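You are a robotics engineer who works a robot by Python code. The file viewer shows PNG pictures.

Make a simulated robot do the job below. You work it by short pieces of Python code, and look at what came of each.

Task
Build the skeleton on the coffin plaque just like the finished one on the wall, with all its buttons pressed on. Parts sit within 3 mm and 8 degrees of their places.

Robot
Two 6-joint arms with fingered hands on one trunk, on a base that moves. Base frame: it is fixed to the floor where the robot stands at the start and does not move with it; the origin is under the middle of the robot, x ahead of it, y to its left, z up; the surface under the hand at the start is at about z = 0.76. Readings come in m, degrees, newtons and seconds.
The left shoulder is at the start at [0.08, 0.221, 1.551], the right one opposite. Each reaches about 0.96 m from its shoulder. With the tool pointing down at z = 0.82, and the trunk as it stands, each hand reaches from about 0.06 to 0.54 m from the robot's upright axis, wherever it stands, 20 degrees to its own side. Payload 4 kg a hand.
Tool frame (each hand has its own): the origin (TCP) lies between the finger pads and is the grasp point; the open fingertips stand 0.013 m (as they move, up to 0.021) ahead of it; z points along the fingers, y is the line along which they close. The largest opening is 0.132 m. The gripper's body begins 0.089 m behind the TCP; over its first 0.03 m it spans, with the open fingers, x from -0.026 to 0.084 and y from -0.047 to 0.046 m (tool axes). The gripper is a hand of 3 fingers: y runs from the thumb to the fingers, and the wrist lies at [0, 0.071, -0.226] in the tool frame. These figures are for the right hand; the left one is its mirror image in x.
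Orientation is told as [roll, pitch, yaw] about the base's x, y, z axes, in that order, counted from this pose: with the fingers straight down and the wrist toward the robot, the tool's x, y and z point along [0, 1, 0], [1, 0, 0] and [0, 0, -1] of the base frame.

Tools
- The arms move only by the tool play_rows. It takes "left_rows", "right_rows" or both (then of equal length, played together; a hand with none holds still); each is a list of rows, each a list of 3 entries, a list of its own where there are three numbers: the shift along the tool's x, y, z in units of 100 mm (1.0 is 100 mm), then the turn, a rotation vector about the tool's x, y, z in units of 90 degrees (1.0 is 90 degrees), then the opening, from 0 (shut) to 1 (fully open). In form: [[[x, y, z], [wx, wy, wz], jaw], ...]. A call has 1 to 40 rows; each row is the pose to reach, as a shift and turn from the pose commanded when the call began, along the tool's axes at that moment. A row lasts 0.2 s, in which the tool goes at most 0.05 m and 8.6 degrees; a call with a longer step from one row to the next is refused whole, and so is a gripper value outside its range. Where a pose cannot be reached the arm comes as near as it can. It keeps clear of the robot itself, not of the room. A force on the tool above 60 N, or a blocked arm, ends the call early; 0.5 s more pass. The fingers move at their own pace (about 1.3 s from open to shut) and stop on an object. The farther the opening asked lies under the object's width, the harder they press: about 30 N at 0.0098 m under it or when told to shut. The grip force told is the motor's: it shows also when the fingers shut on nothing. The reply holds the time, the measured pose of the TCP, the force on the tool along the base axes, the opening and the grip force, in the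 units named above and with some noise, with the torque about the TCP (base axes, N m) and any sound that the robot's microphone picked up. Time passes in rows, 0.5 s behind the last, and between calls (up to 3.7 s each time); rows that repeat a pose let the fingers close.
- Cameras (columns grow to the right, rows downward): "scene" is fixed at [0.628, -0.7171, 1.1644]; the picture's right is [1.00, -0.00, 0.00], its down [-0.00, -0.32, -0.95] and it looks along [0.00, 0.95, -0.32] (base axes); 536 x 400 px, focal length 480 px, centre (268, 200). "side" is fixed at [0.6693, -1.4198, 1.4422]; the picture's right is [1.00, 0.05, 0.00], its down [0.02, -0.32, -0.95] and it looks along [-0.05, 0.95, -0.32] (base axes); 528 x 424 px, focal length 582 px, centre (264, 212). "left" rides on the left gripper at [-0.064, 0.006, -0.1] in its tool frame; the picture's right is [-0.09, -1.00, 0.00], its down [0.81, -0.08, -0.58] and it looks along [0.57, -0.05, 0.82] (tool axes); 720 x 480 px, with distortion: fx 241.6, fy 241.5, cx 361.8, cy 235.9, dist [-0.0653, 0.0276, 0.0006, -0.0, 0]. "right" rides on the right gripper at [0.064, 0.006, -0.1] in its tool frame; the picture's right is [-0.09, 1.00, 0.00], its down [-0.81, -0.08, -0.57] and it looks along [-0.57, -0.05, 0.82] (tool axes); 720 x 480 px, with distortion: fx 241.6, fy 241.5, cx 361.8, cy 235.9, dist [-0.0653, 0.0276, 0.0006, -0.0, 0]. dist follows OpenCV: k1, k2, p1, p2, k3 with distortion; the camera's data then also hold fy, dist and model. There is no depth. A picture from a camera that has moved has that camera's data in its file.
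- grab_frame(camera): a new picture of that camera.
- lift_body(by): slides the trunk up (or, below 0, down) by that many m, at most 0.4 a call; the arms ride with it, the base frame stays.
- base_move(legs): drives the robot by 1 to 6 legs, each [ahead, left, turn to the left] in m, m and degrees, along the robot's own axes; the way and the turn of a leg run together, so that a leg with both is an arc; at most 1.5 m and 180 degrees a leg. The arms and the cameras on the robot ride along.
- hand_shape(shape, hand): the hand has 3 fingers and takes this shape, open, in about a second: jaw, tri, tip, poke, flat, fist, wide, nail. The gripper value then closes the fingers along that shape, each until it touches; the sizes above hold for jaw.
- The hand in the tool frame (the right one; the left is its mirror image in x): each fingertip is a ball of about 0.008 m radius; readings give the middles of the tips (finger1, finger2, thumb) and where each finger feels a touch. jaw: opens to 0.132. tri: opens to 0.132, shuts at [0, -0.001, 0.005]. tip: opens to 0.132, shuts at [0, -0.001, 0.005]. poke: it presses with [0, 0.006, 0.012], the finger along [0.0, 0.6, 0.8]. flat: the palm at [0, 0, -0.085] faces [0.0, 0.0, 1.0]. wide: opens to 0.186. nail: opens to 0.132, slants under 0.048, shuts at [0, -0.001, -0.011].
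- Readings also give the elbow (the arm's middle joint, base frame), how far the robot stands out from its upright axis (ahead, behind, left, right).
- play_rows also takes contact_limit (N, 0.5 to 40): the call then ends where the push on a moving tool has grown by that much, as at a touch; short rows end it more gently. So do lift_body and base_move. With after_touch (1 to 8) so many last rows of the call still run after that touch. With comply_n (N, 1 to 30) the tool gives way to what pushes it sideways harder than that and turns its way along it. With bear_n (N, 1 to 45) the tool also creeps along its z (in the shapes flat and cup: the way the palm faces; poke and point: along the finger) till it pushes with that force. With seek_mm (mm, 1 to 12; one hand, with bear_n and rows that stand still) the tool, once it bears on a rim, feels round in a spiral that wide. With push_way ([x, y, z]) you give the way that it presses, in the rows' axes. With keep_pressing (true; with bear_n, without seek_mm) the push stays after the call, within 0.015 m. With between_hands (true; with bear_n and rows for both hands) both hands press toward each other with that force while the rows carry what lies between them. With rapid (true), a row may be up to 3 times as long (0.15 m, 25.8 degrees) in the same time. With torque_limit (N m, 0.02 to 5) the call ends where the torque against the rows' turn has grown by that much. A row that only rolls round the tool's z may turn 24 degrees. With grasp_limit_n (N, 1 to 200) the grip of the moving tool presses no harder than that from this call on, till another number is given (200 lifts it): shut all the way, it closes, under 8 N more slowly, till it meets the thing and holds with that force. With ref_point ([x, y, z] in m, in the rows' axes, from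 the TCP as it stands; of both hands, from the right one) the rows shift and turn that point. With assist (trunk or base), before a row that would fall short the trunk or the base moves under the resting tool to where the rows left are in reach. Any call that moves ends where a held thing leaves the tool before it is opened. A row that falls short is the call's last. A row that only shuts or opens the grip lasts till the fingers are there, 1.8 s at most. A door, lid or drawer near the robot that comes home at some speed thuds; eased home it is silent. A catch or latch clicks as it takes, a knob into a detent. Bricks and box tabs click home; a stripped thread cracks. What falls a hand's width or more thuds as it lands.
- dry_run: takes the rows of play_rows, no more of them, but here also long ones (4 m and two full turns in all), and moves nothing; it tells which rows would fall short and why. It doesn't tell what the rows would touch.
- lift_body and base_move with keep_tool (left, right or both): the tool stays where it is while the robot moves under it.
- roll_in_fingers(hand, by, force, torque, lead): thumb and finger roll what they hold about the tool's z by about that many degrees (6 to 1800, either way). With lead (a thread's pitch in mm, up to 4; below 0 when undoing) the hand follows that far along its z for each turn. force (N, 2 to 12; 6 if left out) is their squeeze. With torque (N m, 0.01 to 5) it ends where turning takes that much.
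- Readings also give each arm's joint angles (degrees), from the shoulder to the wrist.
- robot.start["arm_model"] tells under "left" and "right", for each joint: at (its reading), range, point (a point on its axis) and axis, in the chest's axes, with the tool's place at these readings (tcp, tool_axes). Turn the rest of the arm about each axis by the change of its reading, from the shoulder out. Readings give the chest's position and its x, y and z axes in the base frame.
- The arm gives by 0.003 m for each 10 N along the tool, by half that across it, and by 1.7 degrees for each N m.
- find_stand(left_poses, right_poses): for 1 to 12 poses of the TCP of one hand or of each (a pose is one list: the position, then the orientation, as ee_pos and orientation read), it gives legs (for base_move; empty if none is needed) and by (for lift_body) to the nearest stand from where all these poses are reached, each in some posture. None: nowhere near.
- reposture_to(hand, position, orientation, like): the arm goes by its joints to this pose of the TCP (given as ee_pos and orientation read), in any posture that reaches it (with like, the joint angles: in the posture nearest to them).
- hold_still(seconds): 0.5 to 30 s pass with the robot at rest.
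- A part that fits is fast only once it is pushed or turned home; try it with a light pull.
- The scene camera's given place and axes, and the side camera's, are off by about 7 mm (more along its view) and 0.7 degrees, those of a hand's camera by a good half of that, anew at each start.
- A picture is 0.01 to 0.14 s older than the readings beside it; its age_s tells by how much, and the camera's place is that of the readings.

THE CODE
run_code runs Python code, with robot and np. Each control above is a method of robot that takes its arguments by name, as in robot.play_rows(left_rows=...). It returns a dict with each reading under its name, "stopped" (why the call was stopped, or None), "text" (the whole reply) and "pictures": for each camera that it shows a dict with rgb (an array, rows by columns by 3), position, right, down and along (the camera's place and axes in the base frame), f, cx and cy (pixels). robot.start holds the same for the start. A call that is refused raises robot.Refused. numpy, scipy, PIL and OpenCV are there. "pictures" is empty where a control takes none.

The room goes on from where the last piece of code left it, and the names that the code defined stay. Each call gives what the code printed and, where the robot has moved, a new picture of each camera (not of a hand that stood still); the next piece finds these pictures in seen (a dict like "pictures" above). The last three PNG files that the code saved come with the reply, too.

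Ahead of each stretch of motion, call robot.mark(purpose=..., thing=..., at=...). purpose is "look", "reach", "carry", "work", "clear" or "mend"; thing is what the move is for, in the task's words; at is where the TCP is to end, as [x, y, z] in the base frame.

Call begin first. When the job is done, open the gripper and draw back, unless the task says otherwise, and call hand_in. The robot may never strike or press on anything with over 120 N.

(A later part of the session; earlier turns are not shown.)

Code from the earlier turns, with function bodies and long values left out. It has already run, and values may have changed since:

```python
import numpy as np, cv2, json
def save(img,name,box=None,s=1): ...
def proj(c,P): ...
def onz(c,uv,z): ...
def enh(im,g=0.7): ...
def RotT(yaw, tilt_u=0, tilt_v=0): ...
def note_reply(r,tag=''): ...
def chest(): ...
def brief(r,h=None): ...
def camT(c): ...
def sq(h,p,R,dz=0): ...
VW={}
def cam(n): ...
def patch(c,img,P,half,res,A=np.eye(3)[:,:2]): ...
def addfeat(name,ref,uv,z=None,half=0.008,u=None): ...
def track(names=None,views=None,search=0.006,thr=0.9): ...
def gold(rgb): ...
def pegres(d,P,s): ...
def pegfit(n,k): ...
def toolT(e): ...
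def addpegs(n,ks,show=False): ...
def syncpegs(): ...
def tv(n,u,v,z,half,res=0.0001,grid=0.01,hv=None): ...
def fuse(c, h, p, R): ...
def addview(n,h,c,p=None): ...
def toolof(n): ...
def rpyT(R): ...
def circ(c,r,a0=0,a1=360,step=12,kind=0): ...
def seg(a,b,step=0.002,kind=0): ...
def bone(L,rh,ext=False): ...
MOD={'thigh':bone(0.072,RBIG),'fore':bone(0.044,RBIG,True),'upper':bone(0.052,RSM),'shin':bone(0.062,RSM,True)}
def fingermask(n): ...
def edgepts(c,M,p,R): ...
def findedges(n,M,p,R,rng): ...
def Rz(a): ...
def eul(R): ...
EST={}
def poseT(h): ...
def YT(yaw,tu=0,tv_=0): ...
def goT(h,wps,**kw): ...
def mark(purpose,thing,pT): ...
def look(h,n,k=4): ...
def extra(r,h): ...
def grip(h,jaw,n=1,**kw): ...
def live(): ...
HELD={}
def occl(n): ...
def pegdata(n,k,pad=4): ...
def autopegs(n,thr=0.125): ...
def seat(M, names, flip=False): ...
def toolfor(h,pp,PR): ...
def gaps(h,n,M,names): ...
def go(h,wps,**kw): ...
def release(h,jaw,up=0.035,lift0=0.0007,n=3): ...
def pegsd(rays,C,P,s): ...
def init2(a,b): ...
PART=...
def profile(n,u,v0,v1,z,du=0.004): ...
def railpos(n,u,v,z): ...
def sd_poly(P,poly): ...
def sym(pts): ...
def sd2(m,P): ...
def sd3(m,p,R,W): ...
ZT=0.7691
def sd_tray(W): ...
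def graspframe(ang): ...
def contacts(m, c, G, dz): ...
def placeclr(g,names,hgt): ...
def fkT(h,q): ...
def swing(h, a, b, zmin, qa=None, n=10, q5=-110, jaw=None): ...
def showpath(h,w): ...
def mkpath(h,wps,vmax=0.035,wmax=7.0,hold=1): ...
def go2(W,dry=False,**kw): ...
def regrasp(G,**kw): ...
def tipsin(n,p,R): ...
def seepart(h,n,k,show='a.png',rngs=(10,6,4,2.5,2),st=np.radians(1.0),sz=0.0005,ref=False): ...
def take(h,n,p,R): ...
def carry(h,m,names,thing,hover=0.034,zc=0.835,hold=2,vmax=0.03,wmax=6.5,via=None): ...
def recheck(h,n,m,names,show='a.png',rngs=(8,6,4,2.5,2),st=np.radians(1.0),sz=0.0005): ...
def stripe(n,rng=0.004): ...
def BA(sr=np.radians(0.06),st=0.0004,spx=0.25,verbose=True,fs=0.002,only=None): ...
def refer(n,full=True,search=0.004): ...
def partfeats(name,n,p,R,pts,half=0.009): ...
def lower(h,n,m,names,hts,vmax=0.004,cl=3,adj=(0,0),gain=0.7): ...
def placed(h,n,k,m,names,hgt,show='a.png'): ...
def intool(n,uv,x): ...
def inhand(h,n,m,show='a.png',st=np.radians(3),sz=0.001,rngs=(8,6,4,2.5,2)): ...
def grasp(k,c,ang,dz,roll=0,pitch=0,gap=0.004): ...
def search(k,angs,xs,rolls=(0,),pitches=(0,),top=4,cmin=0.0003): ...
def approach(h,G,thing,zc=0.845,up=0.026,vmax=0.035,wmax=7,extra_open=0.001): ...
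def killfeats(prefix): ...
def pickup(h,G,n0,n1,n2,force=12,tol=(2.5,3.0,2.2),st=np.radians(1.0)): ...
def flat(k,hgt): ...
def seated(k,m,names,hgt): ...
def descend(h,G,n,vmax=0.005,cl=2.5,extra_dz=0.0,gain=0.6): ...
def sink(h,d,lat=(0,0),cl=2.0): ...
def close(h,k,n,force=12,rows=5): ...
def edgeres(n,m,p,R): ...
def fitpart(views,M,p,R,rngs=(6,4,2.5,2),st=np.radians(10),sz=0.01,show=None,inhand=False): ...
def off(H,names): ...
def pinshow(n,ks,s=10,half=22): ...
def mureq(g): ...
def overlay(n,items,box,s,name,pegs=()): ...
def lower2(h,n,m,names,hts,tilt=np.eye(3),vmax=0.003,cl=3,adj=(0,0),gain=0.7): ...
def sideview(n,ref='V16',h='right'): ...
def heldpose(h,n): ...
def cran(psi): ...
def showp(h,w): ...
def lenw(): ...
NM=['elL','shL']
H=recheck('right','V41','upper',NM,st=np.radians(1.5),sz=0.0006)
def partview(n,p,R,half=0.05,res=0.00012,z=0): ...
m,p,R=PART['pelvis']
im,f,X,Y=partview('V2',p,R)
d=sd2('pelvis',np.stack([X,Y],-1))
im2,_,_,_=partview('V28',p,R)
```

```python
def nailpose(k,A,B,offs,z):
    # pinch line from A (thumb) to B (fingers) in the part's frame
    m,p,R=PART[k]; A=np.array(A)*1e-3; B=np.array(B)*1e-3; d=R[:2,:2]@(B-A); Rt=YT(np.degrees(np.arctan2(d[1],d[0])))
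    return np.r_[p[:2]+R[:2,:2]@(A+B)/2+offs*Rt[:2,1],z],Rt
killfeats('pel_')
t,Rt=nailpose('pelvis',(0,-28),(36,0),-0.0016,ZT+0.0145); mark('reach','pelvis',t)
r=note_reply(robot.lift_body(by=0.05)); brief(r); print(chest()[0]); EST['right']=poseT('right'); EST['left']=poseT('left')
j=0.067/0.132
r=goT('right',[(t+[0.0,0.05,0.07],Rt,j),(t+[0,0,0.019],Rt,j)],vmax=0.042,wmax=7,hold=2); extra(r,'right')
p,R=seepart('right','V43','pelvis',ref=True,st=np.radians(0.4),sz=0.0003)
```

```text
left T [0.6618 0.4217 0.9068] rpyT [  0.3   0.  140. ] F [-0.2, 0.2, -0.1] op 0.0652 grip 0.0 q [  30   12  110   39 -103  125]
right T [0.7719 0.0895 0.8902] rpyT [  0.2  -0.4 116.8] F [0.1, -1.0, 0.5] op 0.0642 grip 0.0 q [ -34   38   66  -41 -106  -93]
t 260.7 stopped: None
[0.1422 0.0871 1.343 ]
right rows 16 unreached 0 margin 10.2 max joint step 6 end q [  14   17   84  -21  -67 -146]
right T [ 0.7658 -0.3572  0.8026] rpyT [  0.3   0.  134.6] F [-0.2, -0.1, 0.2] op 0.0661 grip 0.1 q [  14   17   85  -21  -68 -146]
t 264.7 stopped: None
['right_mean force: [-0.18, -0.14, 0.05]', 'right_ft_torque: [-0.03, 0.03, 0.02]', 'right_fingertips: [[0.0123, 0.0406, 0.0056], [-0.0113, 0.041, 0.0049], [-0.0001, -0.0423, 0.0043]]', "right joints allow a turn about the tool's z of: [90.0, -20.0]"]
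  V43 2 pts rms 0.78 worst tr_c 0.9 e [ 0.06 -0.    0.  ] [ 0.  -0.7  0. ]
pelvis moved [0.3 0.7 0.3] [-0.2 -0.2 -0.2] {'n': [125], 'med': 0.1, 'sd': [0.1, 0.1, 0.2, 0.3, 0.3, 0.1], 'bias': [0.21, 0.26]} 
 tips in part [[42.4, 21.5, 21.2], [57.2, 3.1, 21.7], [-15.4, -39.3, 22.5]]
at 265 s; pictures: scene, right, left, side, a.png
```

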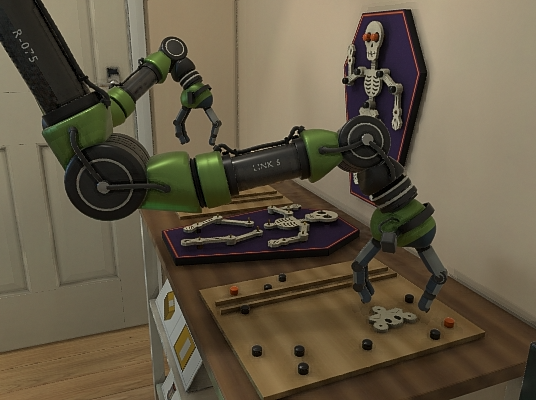

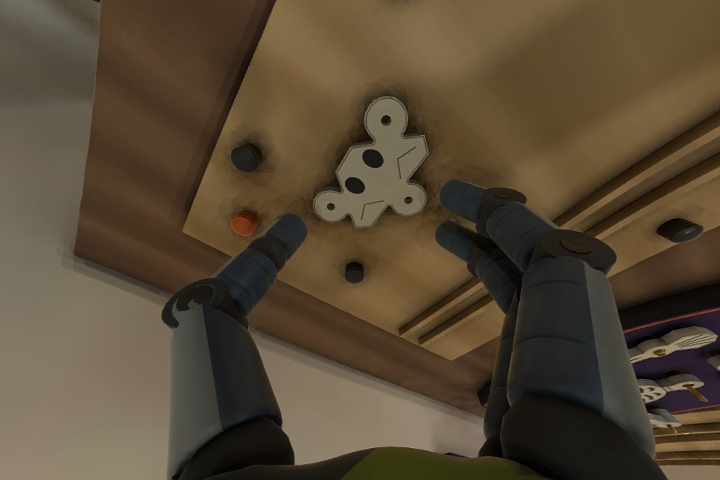

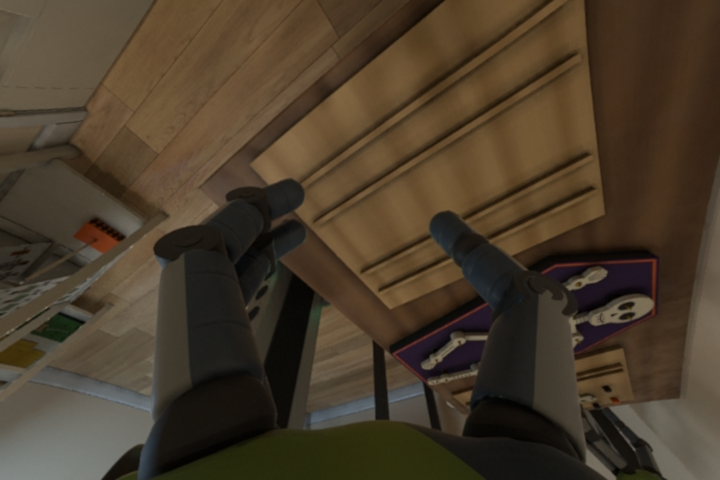

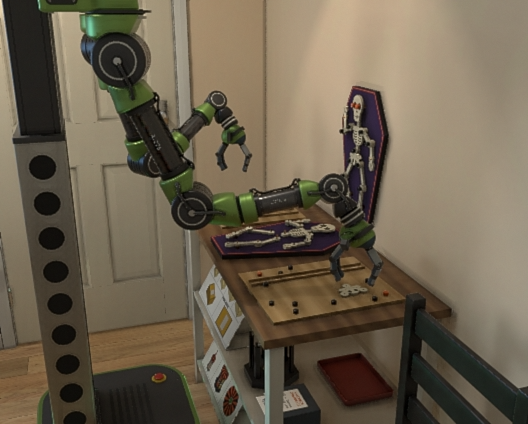

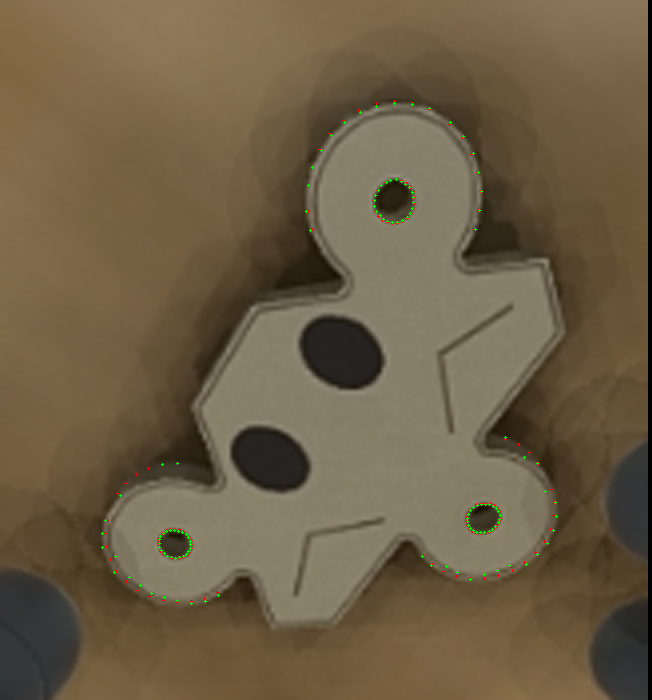

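```python
PART['pelvis']=('pelvis',p,Rz(eul(R)[2]))
t,Rt=nailpose('pelvis',(0,-28),(36,0),-0.0016,p[2]+0.0098); e=t-EST['right'][0]; print(np.round(e*1e3,1)); t=t-0.3*np.r_[e[:2],0]
r=goT('right',[(t+[0,0,0.007],Rt,None),(t,Rt,None)],vmax=0.004,wmax=2,contact_limit=3,hold=1); extra(r,'right')
p,R=seepart('right','V44','pelvis',st=np.radians(0.3),sz=0.0003)
def linecheck(n,p,R,A,B):
    T=tipsin(n,p,R); A=np.array(A,float); B=np.array(B,float); d=(B-A)/np.linalg.norm(B-A); l=np.array([-d[1],d[0]]); f=T[:2,:2].mean(0)-B; th=T[2,:2]-A
    o=dict(f_along=f@d,f_lat=f@l,th_along=th@d,th_lat=th@l,z=T[:,2]); print({k:np.round(v,1) for k,v in o.items()}); return o
o=linecheck('V44',p,R,(0,-28),(36,0))
if abs(o['f_lat'])<1.6 and abs(o['th_lat'])<2 and o['z'].max()<7.3:
    PART['pelvis']=('pelvis',p,R); r=grip('right',0.0,6,grasp_limit_n=5)
    p,R=seepart('right','V45','pelvis',st=np.radians(1),sz=0.0005); take('right','V45',p,R); o=linecheck('V45',p,R,(0,-28),(36,0))
```

```text
[  2.   -0.9 -17.1]
right rows 8 unreached 0 margin 26.0 max joint step 1 end q [  14   17   82  -22  -65 -145]
right T [ 0.7682 -0.3596  0.7845] rpyT [  0.3   0.  134.6] F [-0.1, 0.0, -0.2] op 0.0661 grip 0.1 q [  14   17   82  -22  -65 -145]
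t 266.5 stopped: None
['right_ft_torque: [0.0, -0.05, 0.0]', 'right_fingertips: [[0.0123, 0.0406, 0.0056], [-0.0113, 0.041, 0.0049], [-0.0001, -0.0423, 0.0043]]', "right joints allow a turn about the tool's z of: [100.0, -20.0]"]
pelvis moved [ 0.1 -0.8 -0.3] [0.  0.1 0.1] {'n': [125], 'med': 0.11, 'sd': [0.1, 0.1, 0.2, 0.2, 0.2, 0.1], 'bias': [0.2, 0.34]} 
 tips in part [[40.6, 19.2, 4.4], [55.4, 0.9, 5.0], [-17.2, -41.5, 5.7]]
{'f_along': np.float64(15.7), 'f_lat': np.float64(0.6), 'th_along': np.float64(-21.8), 'th_lat': np.float64(-0.1), 'z': array([4.4, 5. , 5.7])}
right T [ 0.7673 -0.3595  0.7867] rpyT [ -0.3  -0.2 134.5] F [-0.1, 0.7, 3.4] op 0.0459 grip 5.0 q [  14   17   83  -21  -65 -146]
t 268.3 stopped: None
['right_mean force: [-0.59, 0.53, 2.23]', 'right_ft_torque: [-0.06, -0.09, -0.02]', 'right_fingertips: [[0.0122, 0.0287, 0.0042], [-0.012, 0.0282, 0.0057], [0.0006, -0.0328, 0.0033]]', 'right_touch: [[0.0068, 0.0287, 0.0131], [-0.0066, 0.0269, 0.0134], [-0.0001, -0.0342, 0.0124]]', "right joints allow a turn about the tool's z of: [100.0, -20.0]"]
pelvis moved [ 3.  -3.  -0.1] [-0.5 -0.  -0.1] {'n': [97], 'med': 0.11, 'sd': [0.1, 0.1, 0.3, 0.5, 0.4, 0.1], 'bias': [0.23, 0.22]} 
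 tips in part [[35.0, 14.9, 7.3], [49.5, -4.5, 5.8], [-6.3, -32.1, 7.9]]
{'f_along': np.float64(8.1), 'f_lat': np.float64(0.2), 'th_along': np.float64(-7.5), 'th_lat': np.float64(0.7), 'z': array([7.3, 5.8, 7.9])}
at 268 s; pictures: scene, right, side, a.png
```

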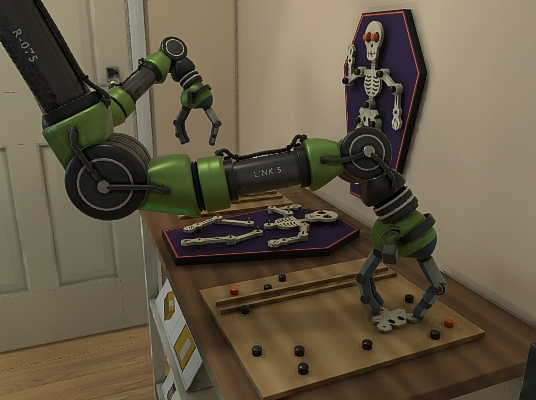

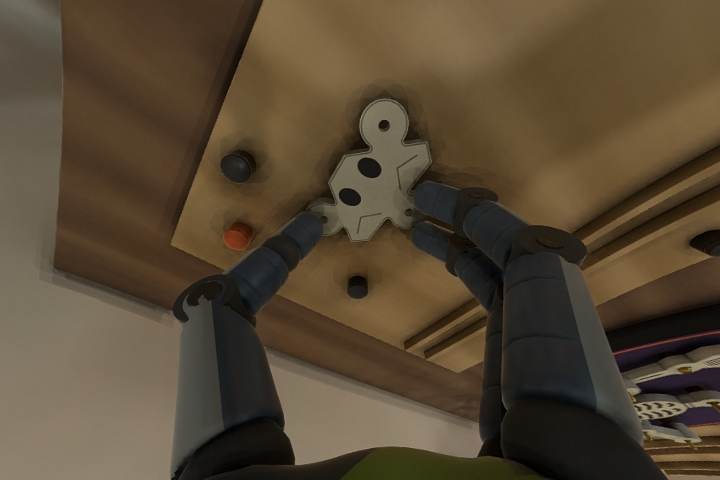

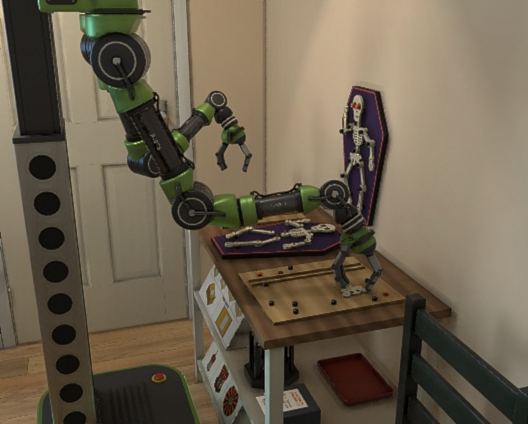

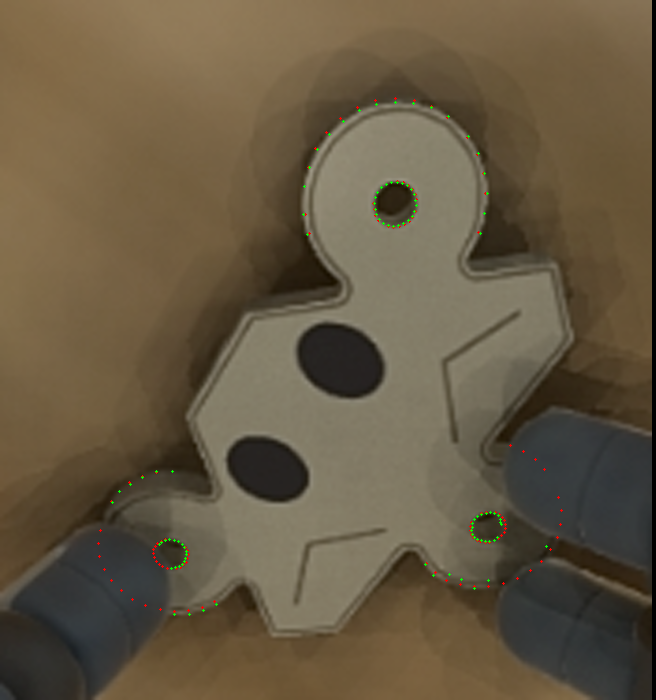

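```python
for P in ((0.745,-0.335),(0.76,-0.32),(0.70,-0.33)):
    print(P,[(psi,sq('right',np.array([P[0],P[1],0.792]),RotT(psi)).split()[-1]) for psi in (46,50,54,58,65)],[(psi,sq('right',np.array([P[0]-0.005,P[1]+0.027,0.787]),RotT(psi)).split()[-1]) for psi in (150,154,158,162)])
for psi in (105,109,142): print('place',psi,sq('right',np.array([0.69,0.023,0.807]),RotT(psi)),sq('right',np.array([0.69,0.023,0.84]),RotT(psi)))
```

```text
(0.745, -0.335) [(46, 'm1'), (50, 'm3'), (54, 'm5'), (58, 'm6'), (65, 'm10')] [(150, 'm14'), (154, 'm9'), (158, 'm4'), (162, 'm-2')]
(0.76, -0.32) [(46, 'm1'), (50, 'm3'), (54, 'm5'), (58, 'm7'), (65, 'm10')] [(150, 'm16'), (154, 'm11'), (158, 'm6'), (162, 'm1')]
(0.7, -0.33) [(46, 'm-3'), (50, 'm-1'), (54, 'm1'), (58, 'm3'), (65, 'm7')] [(150, 'm13'), (154, 'm8'), (158, 'm3'), (162, 'm-2')]
place 105 [-33, 22, 79, -40, -110, -83] m5 [-33, 22, 83, -42, -114, -86] m1
place 109 [-33, 21, 80, -41, -107, -86] m8 [-33, 21, 84, -42, -111, -89] m4
place 142 [-33, 14, 89, -38, -89, -113] m26 [-33, 15, 93, -38, -93, -116] m22
at 268 s; pictures: none, as the robot has not moved
```

```python
p0,R0_=EST['right']; print(np.round(p0,4)); z0=p0[2]
tg=np.array([0.750,-0.333,z0]); mark('carry','pelvis',tg)
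r=goT('right',[(p0+[0,0,0.008],R0_,0.0),(tg+[0,0,0.008],YT(53),0.0),(tg+[0,0,0.0015],YT(53),0.0)],vmax=0.005,wmax=6,hold=1,grasp_limit_n=5); extra(r,'right')
inhand('right','V46','pelvis',st=np.radians(2),sz=0.001); pp,PP=heldpose('right','V46'); print(np.round(pp,4),eul(PP))
```

```text
[ 0.7669 -0.3595  0.7862]
right rows 20 unreached 0 margin 4.3 max joint step 6 end q [   9   29   64  -37 -110  -69]
right T [ 0.7506 -0.3341  0.7868] rpyT [ 0.   0.2 52.9] F [-0.2, -0.8, 0.2] op 0.0455 grip 4.7 q [   9   28   65  -37 -110  -70]
t 272.5 stopped: None
['right_ft_torque: [-0.01, 0.02, -0.01]', 'right_fingertips: [[0.0122, 0.0276, 0.0051], [-0.012, 0.0282, 0.0057], [-0.0005, -0.0338, 0.0039]]', 'right_touch: [[0.0071, 0.027, 0.0139], [-0.0074, 0.0275, 0.0142], [-0.001, -0.0353, 0.0138]]', "right joints allow a turn about the tool's z of: [10.0, -100.0]"]
in hand moved [-0.1 -1.   0.9] [ 0.2 -1.3  0.3] {'n': [101], 'med': 0.11, 'sd': [0.1, 0.1, 0.4, 0.6, 0.4, 0.1], 'bias': [0.25, 0.22]}
 tips in part [[35.2, 14.7, 6.5], [50.4, -4.1, 5.6], [-5.7, -32.8, 8.4]]
[ 0.7263 -0.3282  0.7747] [-0.2 -0.8 15.3]
at 273 s; pictures: scene, right, side, a.png
```

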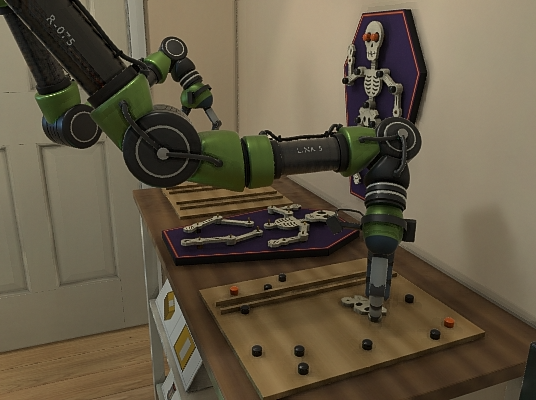

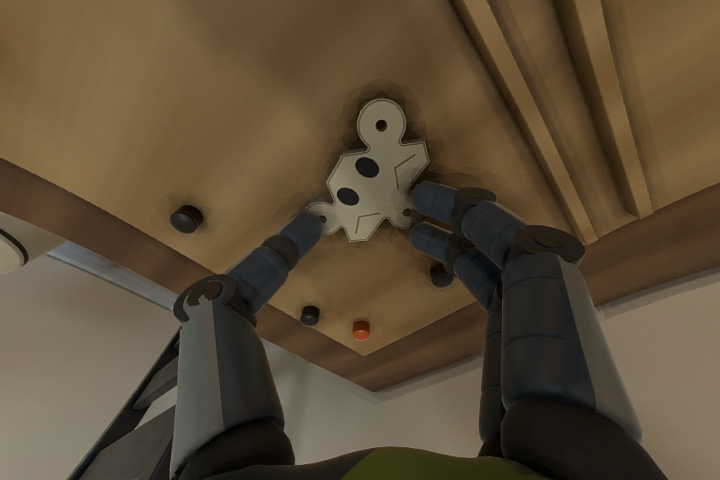

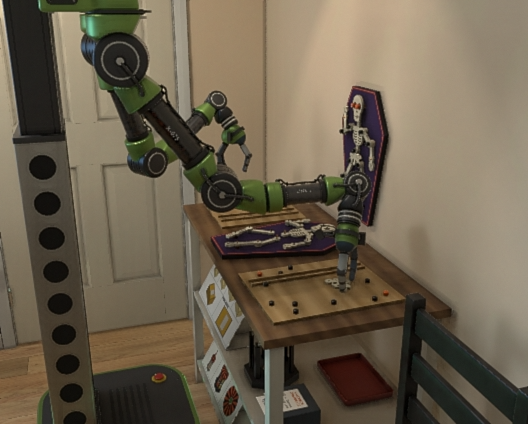

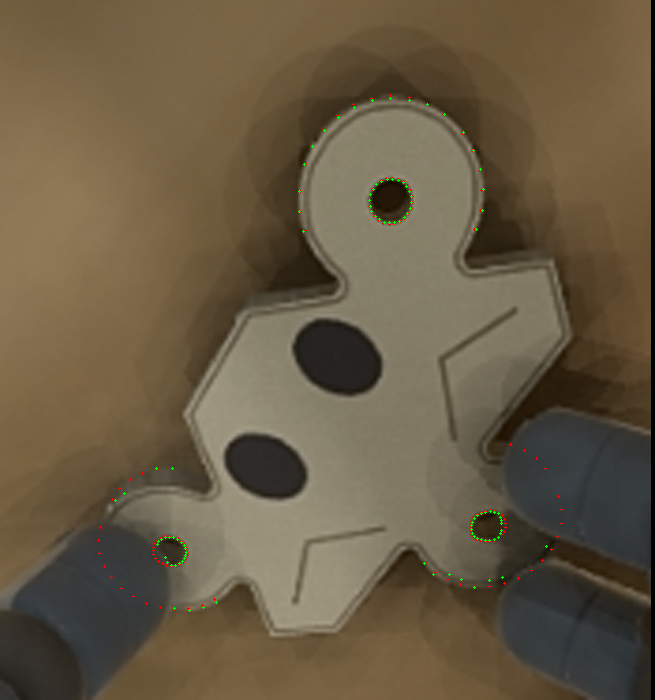

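```python
PART['pelvis']=('pelvis',np.r_[pp[:2],0.7749],Rz(eul(PP)[2]))
t,Rt=nailpose('pelvis',(36,0),(0,28),-0.0016,0.7749+0.0098); mark('reach','pelvis',t); j=0.067/0.132
r=grip('right',j,2); p0,R0_=EST['right']
r=goT('right',[(p0+[0,0,0.014],R0_,j),(t+[0,0,0.018],Rt,j)],vmax=0.008,wmax=8,hold=2); extra(r,'right')
p,R=seepart('right','V47','pelvis',ref=True,st=np.radians(0.4),sz=0.0003); o=linecheck('V47',p,R,(36,0),(0,28))
```

```text
right T [ 0.7507 -0.334   0.7865] rpyT [ 0.   0.2 53. ] F [-0.1, 0.2, -0.6] op 0.0668 grip 0.1 q [   9   28   65  -37 -110  -70]
t 273.7 stopped: None
['right_mean force: [-0.11, -0.24, 0.22]', 'right_ft_torque: [0.0, -0.02, 0.02]', 'right_fingertips: [[0.0122, 0.0407, 0.0052], [-0.0123, 0.0402, 0.0039], [0.0002, -0.0436, 0.0035]]', "right joints allow a turn about the tool's z of: [10.0, -100.0]"]
right rows 19 unreached 0 margin 3.6 max joint step 9 end q [  12   10   94   -8  -65 -168]
right T [ 0.7419 -0.31    0.8047] rpyT [  0.    0.  157.6] F [0.2, -0.2, -0.1] op 0.0668 grip 0.0 q [  12   10   95   -7  -65 -169]
t 277.6 stopped: None
['right_mean force: [-0.09, 0.27, 0.51]', 'right_ft_torque: [0.06, -0.01, 0.0]', 'right_fingertips: [[0.0122, 0.0407, 0.0052], [-0.0123, 0.0402, 0.0039], [0.0002, -0.0436, 0.0035]]', "right joints allow a turn about the tool's z of: [100.0, 0.0]"]
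  V47 3 pts rms 0.32 worst ribp1 0.4; 5 line pts rms 0.05 e [ 0.05 -0.04  0.01] [-0.1 -0.1  0.3]
pelvis moved [0.4 1.1 0.1] [ 0.2 -0.2  0.2] {'n': [126], 'med': 0.09, 'sd': [0.1, 0.1, 0.2, 0.3, 0.3, 0.1], 'bias': [0.21, 0.29]} 
 tips in part [[-20.2, 28.1, 23.8], [-4.7, 47.1, 24.9], [53.6, -14.4, 25.4]]
{'f_along': np.float64(15.7), 'f_lat': np.float64(0.1), 'th_along': np.float64(-22.7), 'th_lat': np.float64(0.5), 'z': array([23.8, 24.9, 25.4])}
at 278 s; pictures: scene, right, side, a.png
```

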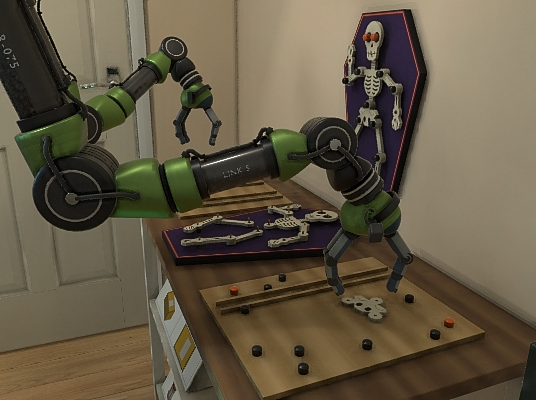

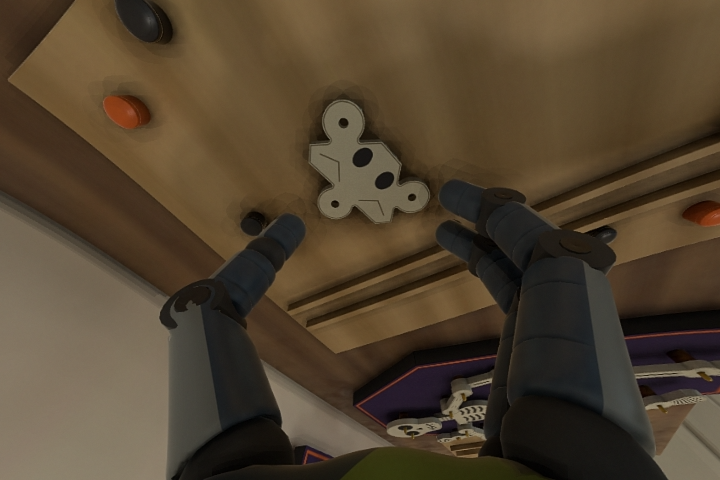

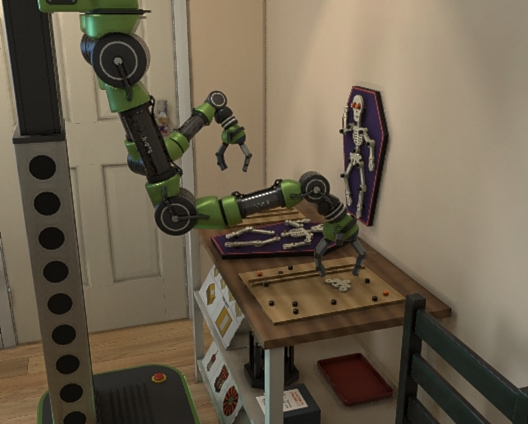

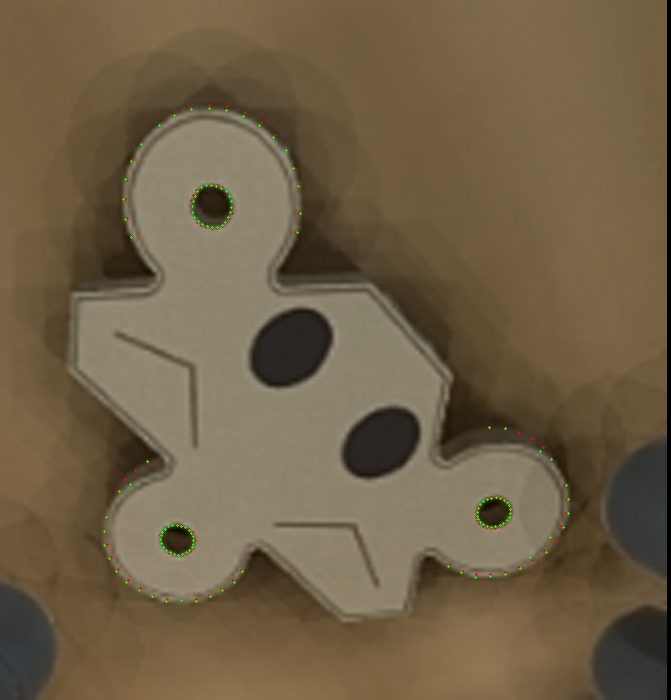

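```python
PART['pelvis']=('pelvis',p,Rz(eul(R)[2]))
t,Rt=nailpose('pelvis',(36,0),(0,28),-0.0006,p[2]+0.0098); e=t-EST['right'][0]; print(np.round(e*1e3,1)); t=t-0.3*np.r_[e[:2],0]
r=goT('right',[(t+[0,0,0.007],Rt,None),(t,Rt,None)],vmax=0.004,wmax=2,contact_limit=3,hold=1); extra(r,'right')
p,R=seepart('right','V48','pelvis',st=np.radians(0.3),sz=0.0003)
o=linecheck('V48',p,R,(36,0),(0,28))
if abs(o['f_lat'])<1.6 and abs(o['th_lat'])<2 and o['z'].max()<7.3:
    PART['pelvis']=('pelvis',p,R); r=grip('right',0.0,6,grasp_limit_n=5)
    p,R=seepart('right','V49','pelvis',st=np.radians(1),sz=0.0005); take('right','V49',p,R); o=linecheck('V49',p,R,(36,0),(0,28))
```

```text
[ -1.1   0.8 -19.2]
right rows 8 unreached 0 margin 3.5 max joint step 1 end q [  12   10   92   -8  -62 -168]
right T [ 0.7421 -0.3092  0.7851] rpyT [  0.    0.  157.6] F [0.3, 0.0, 0.1] op 0.0668 grip 0.2 q [  12   10   92   -8  -62 -168]
t 279.4 stopped: None
['right_ft_torque: [-0.01, -0.01, 0.0]', 'right_fingertips: [[0.0122, 0.0407, 0.0052], [-0.0123, 0.0402, 0.0039], [0.0002, -0.0436, 0.0035]]', "right joints allow a turn about the tool's z of: [110.0, 0.0]"]
pelvis moved [-0.6 -0.2  0.1] [ 0.1 -0.1  0. ] {'n': [128], 'med': 0.1, 'sd': [0.1, 0.1, 0.2, 0.2, 0.2, 0.1], 'bias': [0.22, 0.27]} 
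 tips in part [[-20.1, 28.3, 4.4], [-4.6, 47.3, 5.7], [53.7, -14.2, 6.1]]
{'f_along': np.float64(15.7), 'f_lat': np.float64(-0.2), 'th_along': np.float64(-22.7), 'th_lat': np.float64(0.3), 'z': array([4.4, 5.7, 6.1])}
right T [ 0.7416 -0.3091  0.7872] rpyT [  0.1   0.2 157.3] F [-0.1, -0.5, 3.2] op 0.0446 grip 5.5 q [  12   10   92   -8  -62 -168]
t 281.6 stopped: None
['right_mean force: [-0.29, -0.16, 1.73]', 'right_ft_torque: [0.01, -0.04, 0.0]', 'right_fingertips: [[0.013, 0.023, 0.0048], [-0.0128, 0.032, 0.0048], [0.0003, -0.0319, 0.0023]]', 'right_touch: [[0.0072, 0.0228, 0.0131], [-0.0098, 0.0296, 0.0112], [0.0005, -0.0328, 0.0122]]', "right joints allow a turn about the tool's z of: [110.0, 0.0]"]
pelvis moved [3.1 1.8 0.2] [ 0.1  0.1 -3.8] {'n': [97], 'med': 0.12, 'sd': [0.1, 0.1, 0.3, 0.5, 0.4, 0.1], 'bias': [0.2, 0.19]} 
 tips in part [[-10.7, 15.0, 6.5], [-3.7, 41.4, 6.4], [41.8, -5.4, 9.1]]
{'f_along': np.float64(5.8), 'f_lat': np.float64(4.2), 'th_along': np.float64(-7.9), 'th_lat': np.float64(0.7), 'z': array([6.5, 6.4, 9.1])}
at 282 s; pictures: scene, right, side, a.png
```

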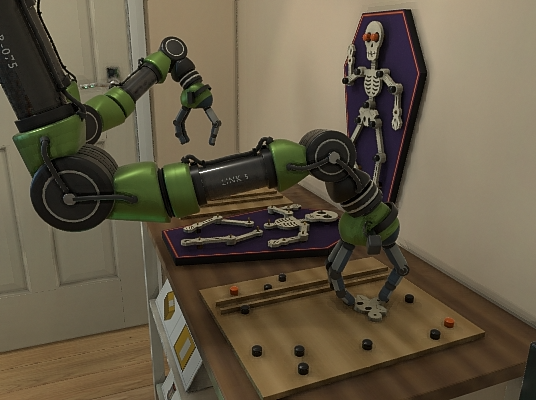

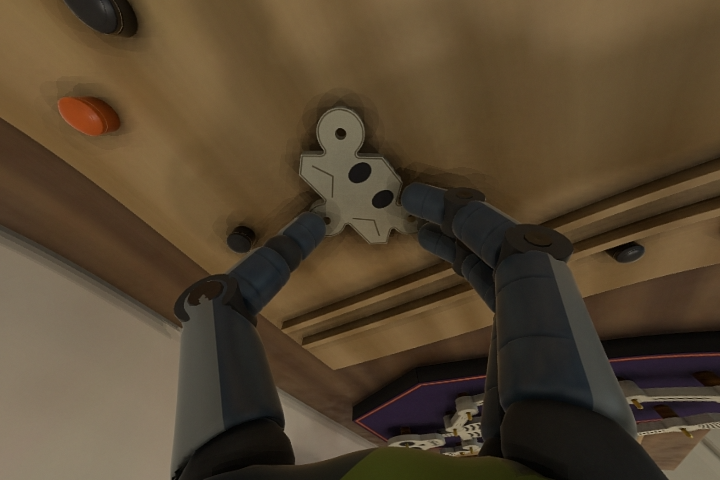

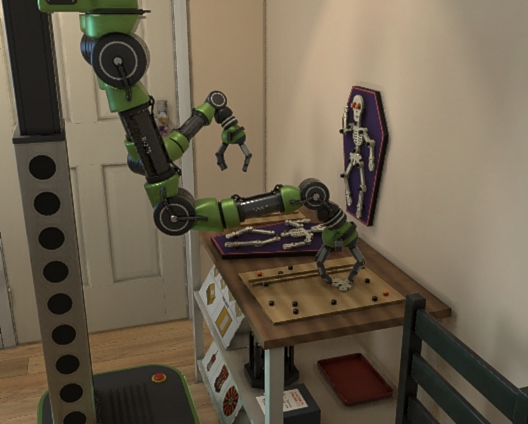

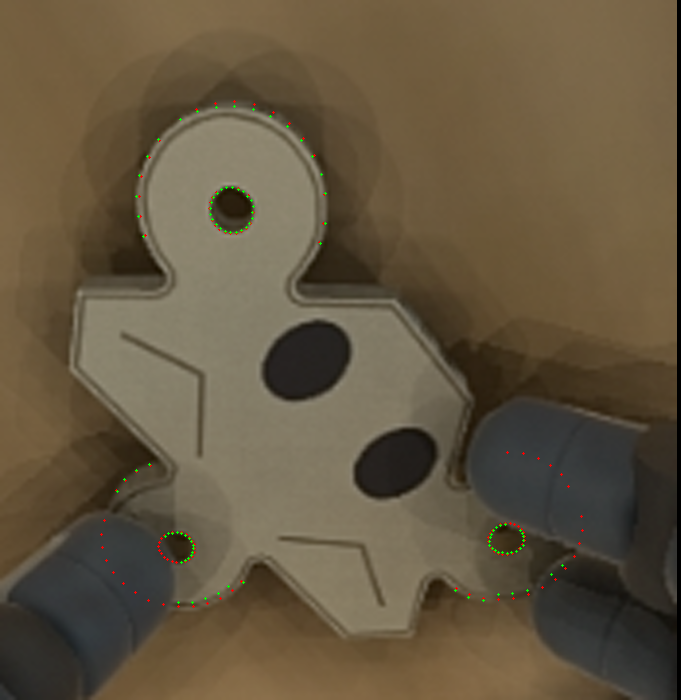

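```python
mark('carry','pelvis',np.array([0.695,0.037,0.807]))
p0,R0_=EST['right']
r=goT('right',[(p0+[0,0,0.003],R0_,0.0)],vmax=0.001,hold=2,grasp_limit_n=5); extra(r,'right')
inhand('right','V50','pelvis',st=np.radians(2),sz=0.001); pp,PP=heldpose('right','V50'); print(np.round(pp,4),eul(PP))
```

```text
right rows 8 unreached 0 margin 3.7 max joint step 1 end q [  12   10   92   -8  -63 -168]
right T [ 0.7412 -0.3089  0.7871] rpyT [ -0.1   0.  157.5] F [-1.1, -0.4, -0.3] op 0.0424 grip 5.1 q [  12   10   92   -8  -63 -168]
t 283.4 stopped: None
['right_mean force: [0.58, -0.1, -0.32]', 'right_ft_torque: [0.0, -0.03, 0.02]', 'right_fingertips: [[0.0116, 0.0196, 0.005], [-0.0128, 0.032, 0.0048], [-0.0003, -0.0318, 0.0034]]', 'right_touch: [[0.0065, 0.0212, 0.013], [-0.0086, 0.0316, 0.0142], [-0.0002, -0.033, 0.0124]]', "right joints allow a turn about the tool's z of: [110.0, 0.0]"]
in hand moved [0.1 0.3 1.1] [-1.5 -0.8 -0.2] {'n': [83], 'med': 0.13, 'sd': [0.2, 0.1, 0.6, 0.6, 0.6, 0.2], 'bias': [0.15, 0.03]}
 tips in part [[-6.8, 14.0, 7.8], [-3.4, 41.1, 8.5], [42.5, -4.9, 8.4]]
[ 0.728  -0.3245  0.7743] [-1.2 -0.9 11.5]
at 283 s; pictures: scene, side, a.png
```

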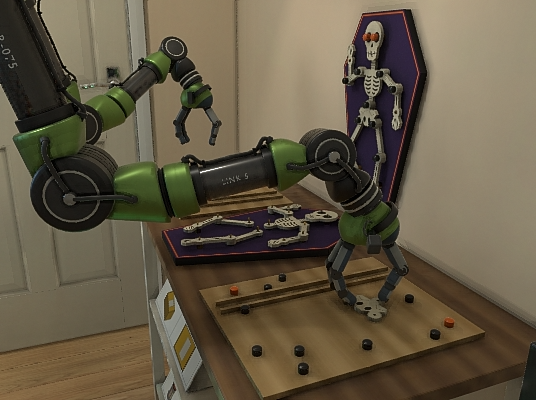

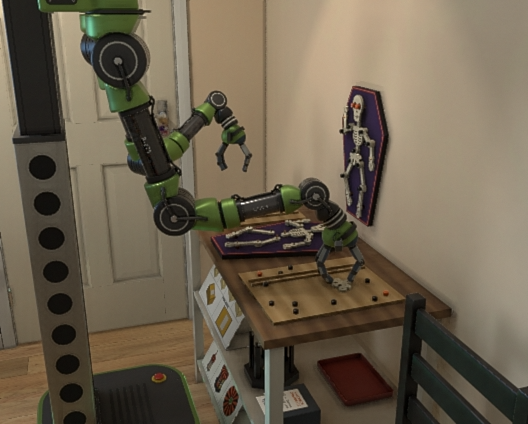

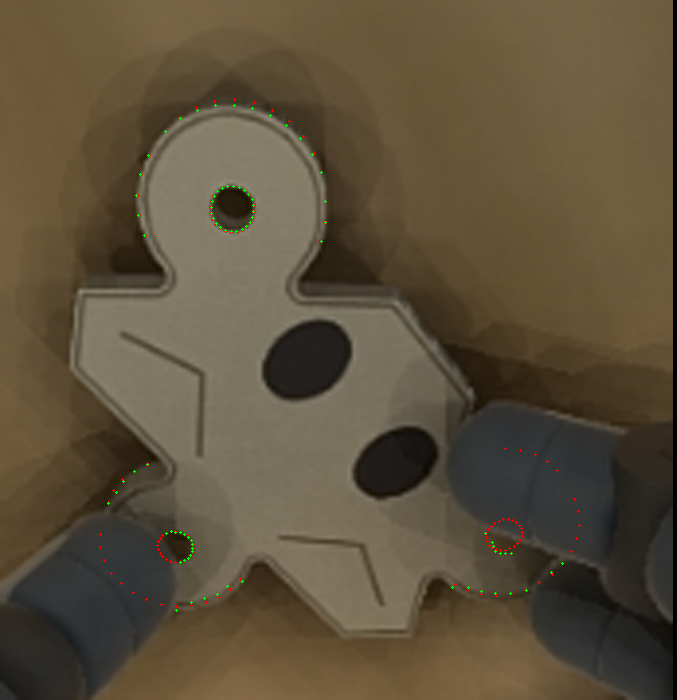

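```python
p0,R0_=EST['right']
r=goT('right',[(p0+[0,0.001,0.011],YT(156),0.0)],vmax=0.004,hold=2,grasp_limit_n=5); extra(r,'right')
inhand('right','V51','pelvis',st=np.radians(3),sz=0.002); pp,PP=heldpose('right','V51'); print(np.round(pp,4),eul(PP))
```

```text
right rows 7 unreached 0 margin 4.4 max joint step 1 end q [  11   10   93   -9  -64 -166]
right T [ 0.743  -0.3087  0.7987] rpyT [  0.   -0.1 156.1] F [0.0, 0.3, 0.5] op 0.0424 grip 4.9 q [  12   10   94   -9  -65 -167]
t 284.9 stopped: None
['right_mean force: [-0.04, 0.09, 0.51]', 'right_ft_torque: [0.04, -0.01, -0.02]', 'right_fingertips: [[0.0116, 0.0196, 0.005], [-0.0128, 0.032, 0.0048], [-0.0003, -0.0318, 0.0034]]', 'right_touch: [[0.0066, 0.0211, 0.0129], [-0.0083, 0.0303, 0.0128], [0.0004, -0.0344, 0.0143]]', "right joints allow a turn about the tool's z of: [100.0, 0.0]"]
in hand moved [-0.1 -0.   0.2] [-0.3 -0.1 -0.1] {'n': [83], 'med': 0.09, 'sd': [0.2, 0.1, 0.6, 0.6, 0.6, 0.2], 'bias': [0.12, 0.16]}
 tips in part [[-6.9, 13.9, 8.1], [-3.6, 41.0, 8.9], [42.4, -4.9, 8.5]]
[ 0.7294 -0.3235  0.7854] [-1.4 -0.7 10.1]
at 285 s; pictures: scene, right, side, a.png
```

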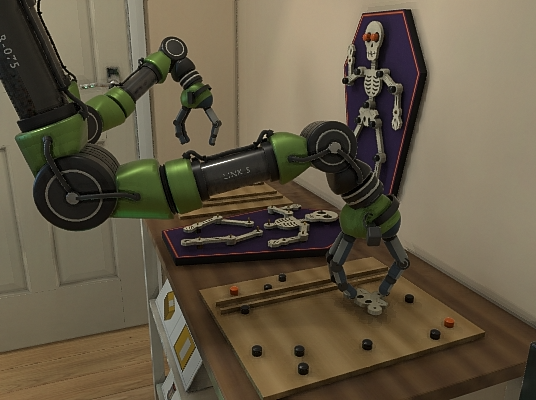

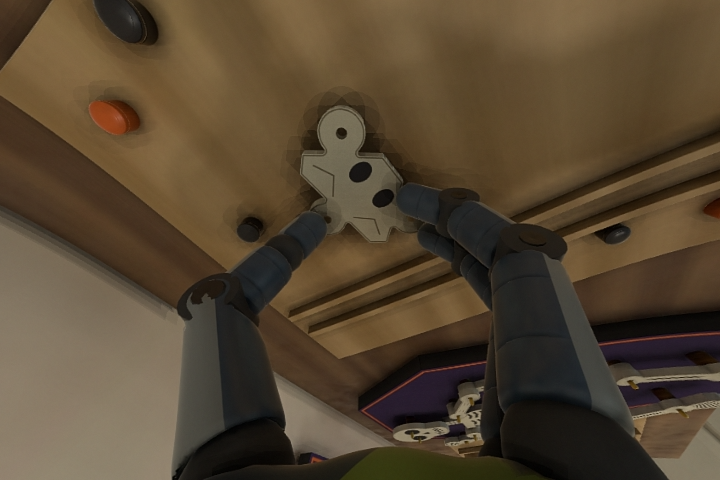

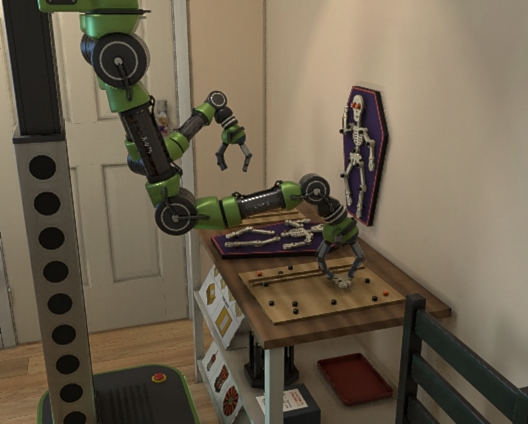

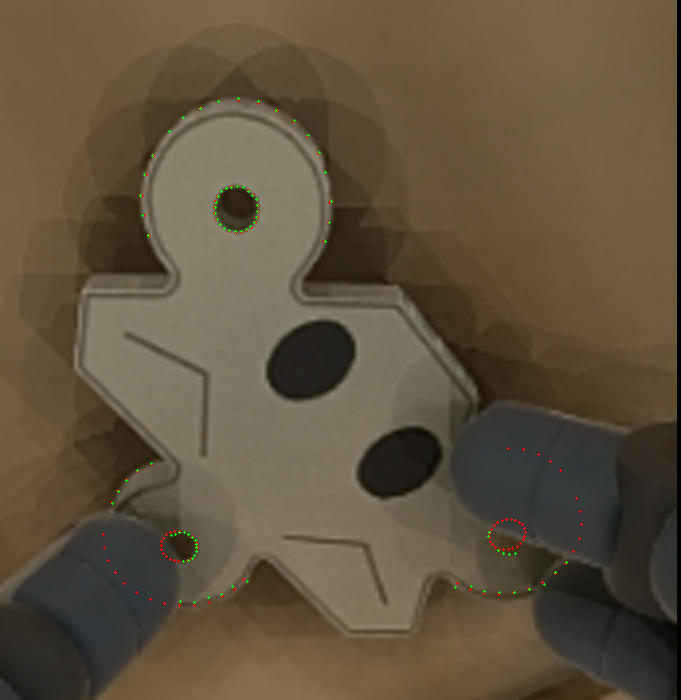

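```python
print(np.round(MOD['pelvis']['E'][[0,6,75,80]],4))
E0=MOD['pelvis']['E']; th=np.radians(np.arange(0,360,20))
ell=[]
for cy in (0.009,-0.009):
    P=np.c_[0.0053+0.006*np.cos(th),cy+0.0045*np.sin(th)]; N=-np.c_[np.cos(th)/0.006,np.sin(th)/0.0045]; N/=np.linalg.norm(N,axis=1,keepdims=True); ell.append(np.c_[P,N,np.ones(len(th))])
ell=np.vstack(ell); Mx=dict(E=ell,holes=MOD['pelvis']['holes'])
ds=[]
for n,ref in (('V47',None),('V48',None)):
    pq,Rq,info=fitpart(n,MOD['pelvis'],np.array([0.7267,-0.3271,0.775]),Rz(15.5),st=np.radians(0.2),sz=0.0002)
    d=findedges(n,Mx,pq,Rq,2.5); Wp=np.array([onz(d['c'],u,pq[2]).ravel() for u in d['u']]); q=(Wp-pq)@Rq; print(n,len(q),np.round(pq,4))
    if len(q)==len(ell): ds.append(((q[:,:2]-ell[:,:2])*ell[:,2:4]).sum(1))
dd=np.mean(ds,0); print(np.round(dd*1e3,1)); ell[:,:2]+=(dd-0.0001)[:,None]*ell[:,2:4]
MOD['pelvis']=dict(MOD['pelvis'],E=np.vstack([E0,ell]))
for n in ('V50','V51'):
    ph,Rh,info=fitpart(n,MOD['pelvis'],*HELD['right'],inhand=True,st=np.radians(3),sz=0.002,show='a.png'); tp,tR=toolof(n); print(n,np.round(tp+tR@ph,4),eul(tR@Rh),np.round(ph*1e3,1),info)
HELD['right']=(ph,Rh)
```

```text
[[ 0.0385  0.     -1.     -0.      1.    ]
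 [ 0.036   0.0025 -0.     -1.      1.    ]
 [ 0.0389 -0.0101  0.2756 -0.9613  0.    ]
 [ 0.0462 -0.0025  0.9703 -0.2419  0.    ]]
V47 36 [ 0.7267 -0.3272  0.7751]
V48 36 [ 0.7261 -0.3273  0.7751]
[ 0.4  0.3  0.2  0.2 -0.  -0.1 -0.1 -0.2 -0.3 -0.3 -0.2 -0.2 -0.1 -0.   0.   0.2  0.2  0.3  0.4  0.3  0.2  0.1  0.  -0.1 -0.1 -0.3 -0.3 -0.3 -0.3 -0.1 -0.1
 -0.1  0.   0.2  0.2  0.3]
V50 [ 0.7279 -0.3246  0.7749] [-0.4 -0.1 11.5] [19.5  6.  11.8] {'n': [121], 'med': 0.1, 'sd': [0.1, 0.1, 0.4, 0.6, 0.5, 0.1], 'bias': [0.17, 0.05]}
V51 [ 0.7292 -0.3237  0.7864] [-1.2  0.4 10.2] [19.6  6.1 11.6] {'n': [121], 'med': 0.1, 'sd': [0.1, 0.1, 0.4, 0.6, 0.5, 0.1], 'bias': [0.18, -0.01]}
at 285 s; pictures: a.png
```

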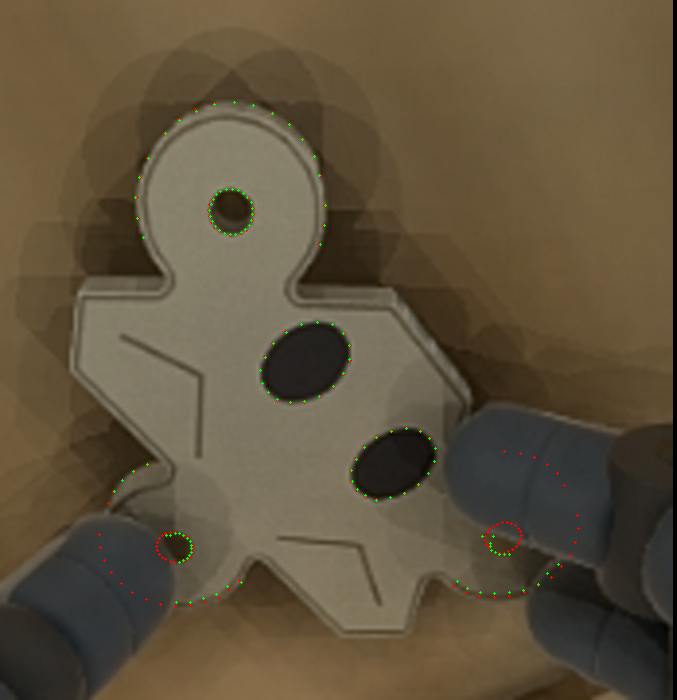

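```python
del PART['pelvis']; NM=['waist','hipL','hipR']
carry('right','pelvis',NM,'pelvis',hover=0.030,zc=0.836,vmax=0.028,wmax=5)
H=recheck('right','V52','pelvis',NM,st=np.radians(1.5),sz=0.0007); print(off(H,NM))
pinshow('V52',['shR','shL','knR','knL','elR'],s=6)
```

```text
to [0.6937 0.0362 0.8259] [ -1.1  -0.5 145.7] [-34, 15, 91, -36, -89, -116] m26 [-34, 15, 87, -36, -85, -114] m30
right rows 18 unreached 0 margin 5.2 max joint step 4 end q [ -34   15   91  -36  -89 -116]
right T [0.6926 0.0373 0.8273] rpyT [ -1.5  -0.6 145.8] F [0.0, 0.4, -0.7] op 0.0419 grip 5.7 q [ -34   15   93  -36  -89 -117]
t 288.8 stopped: None
['right_mean force: [0.18, 0.22, -0.37]', 'right_ft_torque: [0.0, 0.02, 0.02]', 'right_fingertips: [[0.0116, 0.0196, 0.005], [-0.0128, 0.032, 0.0048], [-0.0003, -0.0318, 0.0034]]', 'right_touch: [[0.0074, 0.0209, 0.0129], [-0.0077, 0.0311, 0.0146], [-0.0006, -0.0338, 0.0148]]', "right joints allow a turn about the tool's z of: [40.0, -50.0]"]
  V52 5 pts rms 0.22 worst ribp1 0.3; 13 line pts rms 0.05 e [-0.01 -0.04 -0.03] [-0.1  0.1 -0.4]
in hand moved [-0.1 -0.   0.2] [0.6 0.3 0.2] {'n': [120], 'med': 0.08, 'sd': [0.1, 0.0, 0.3, 0.4, 0.4, 0.1], 'bias': [0.16, 0.27]}
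part [ 1.1  0.3 -0.1] hole bottoms minus pegs (mm): [[-0.9, 1.5, 31.8], [-1.0, 1.7, 32.5], [-0.7, 1.3, 31.5]]
[[-0.94889103  1.52378243]
 [-1.0228304   1.7127656 ]
 [-0.66967852  1.2874583 ]]
at 289 s; pictures: scene, right, side, a.png, b.png
```

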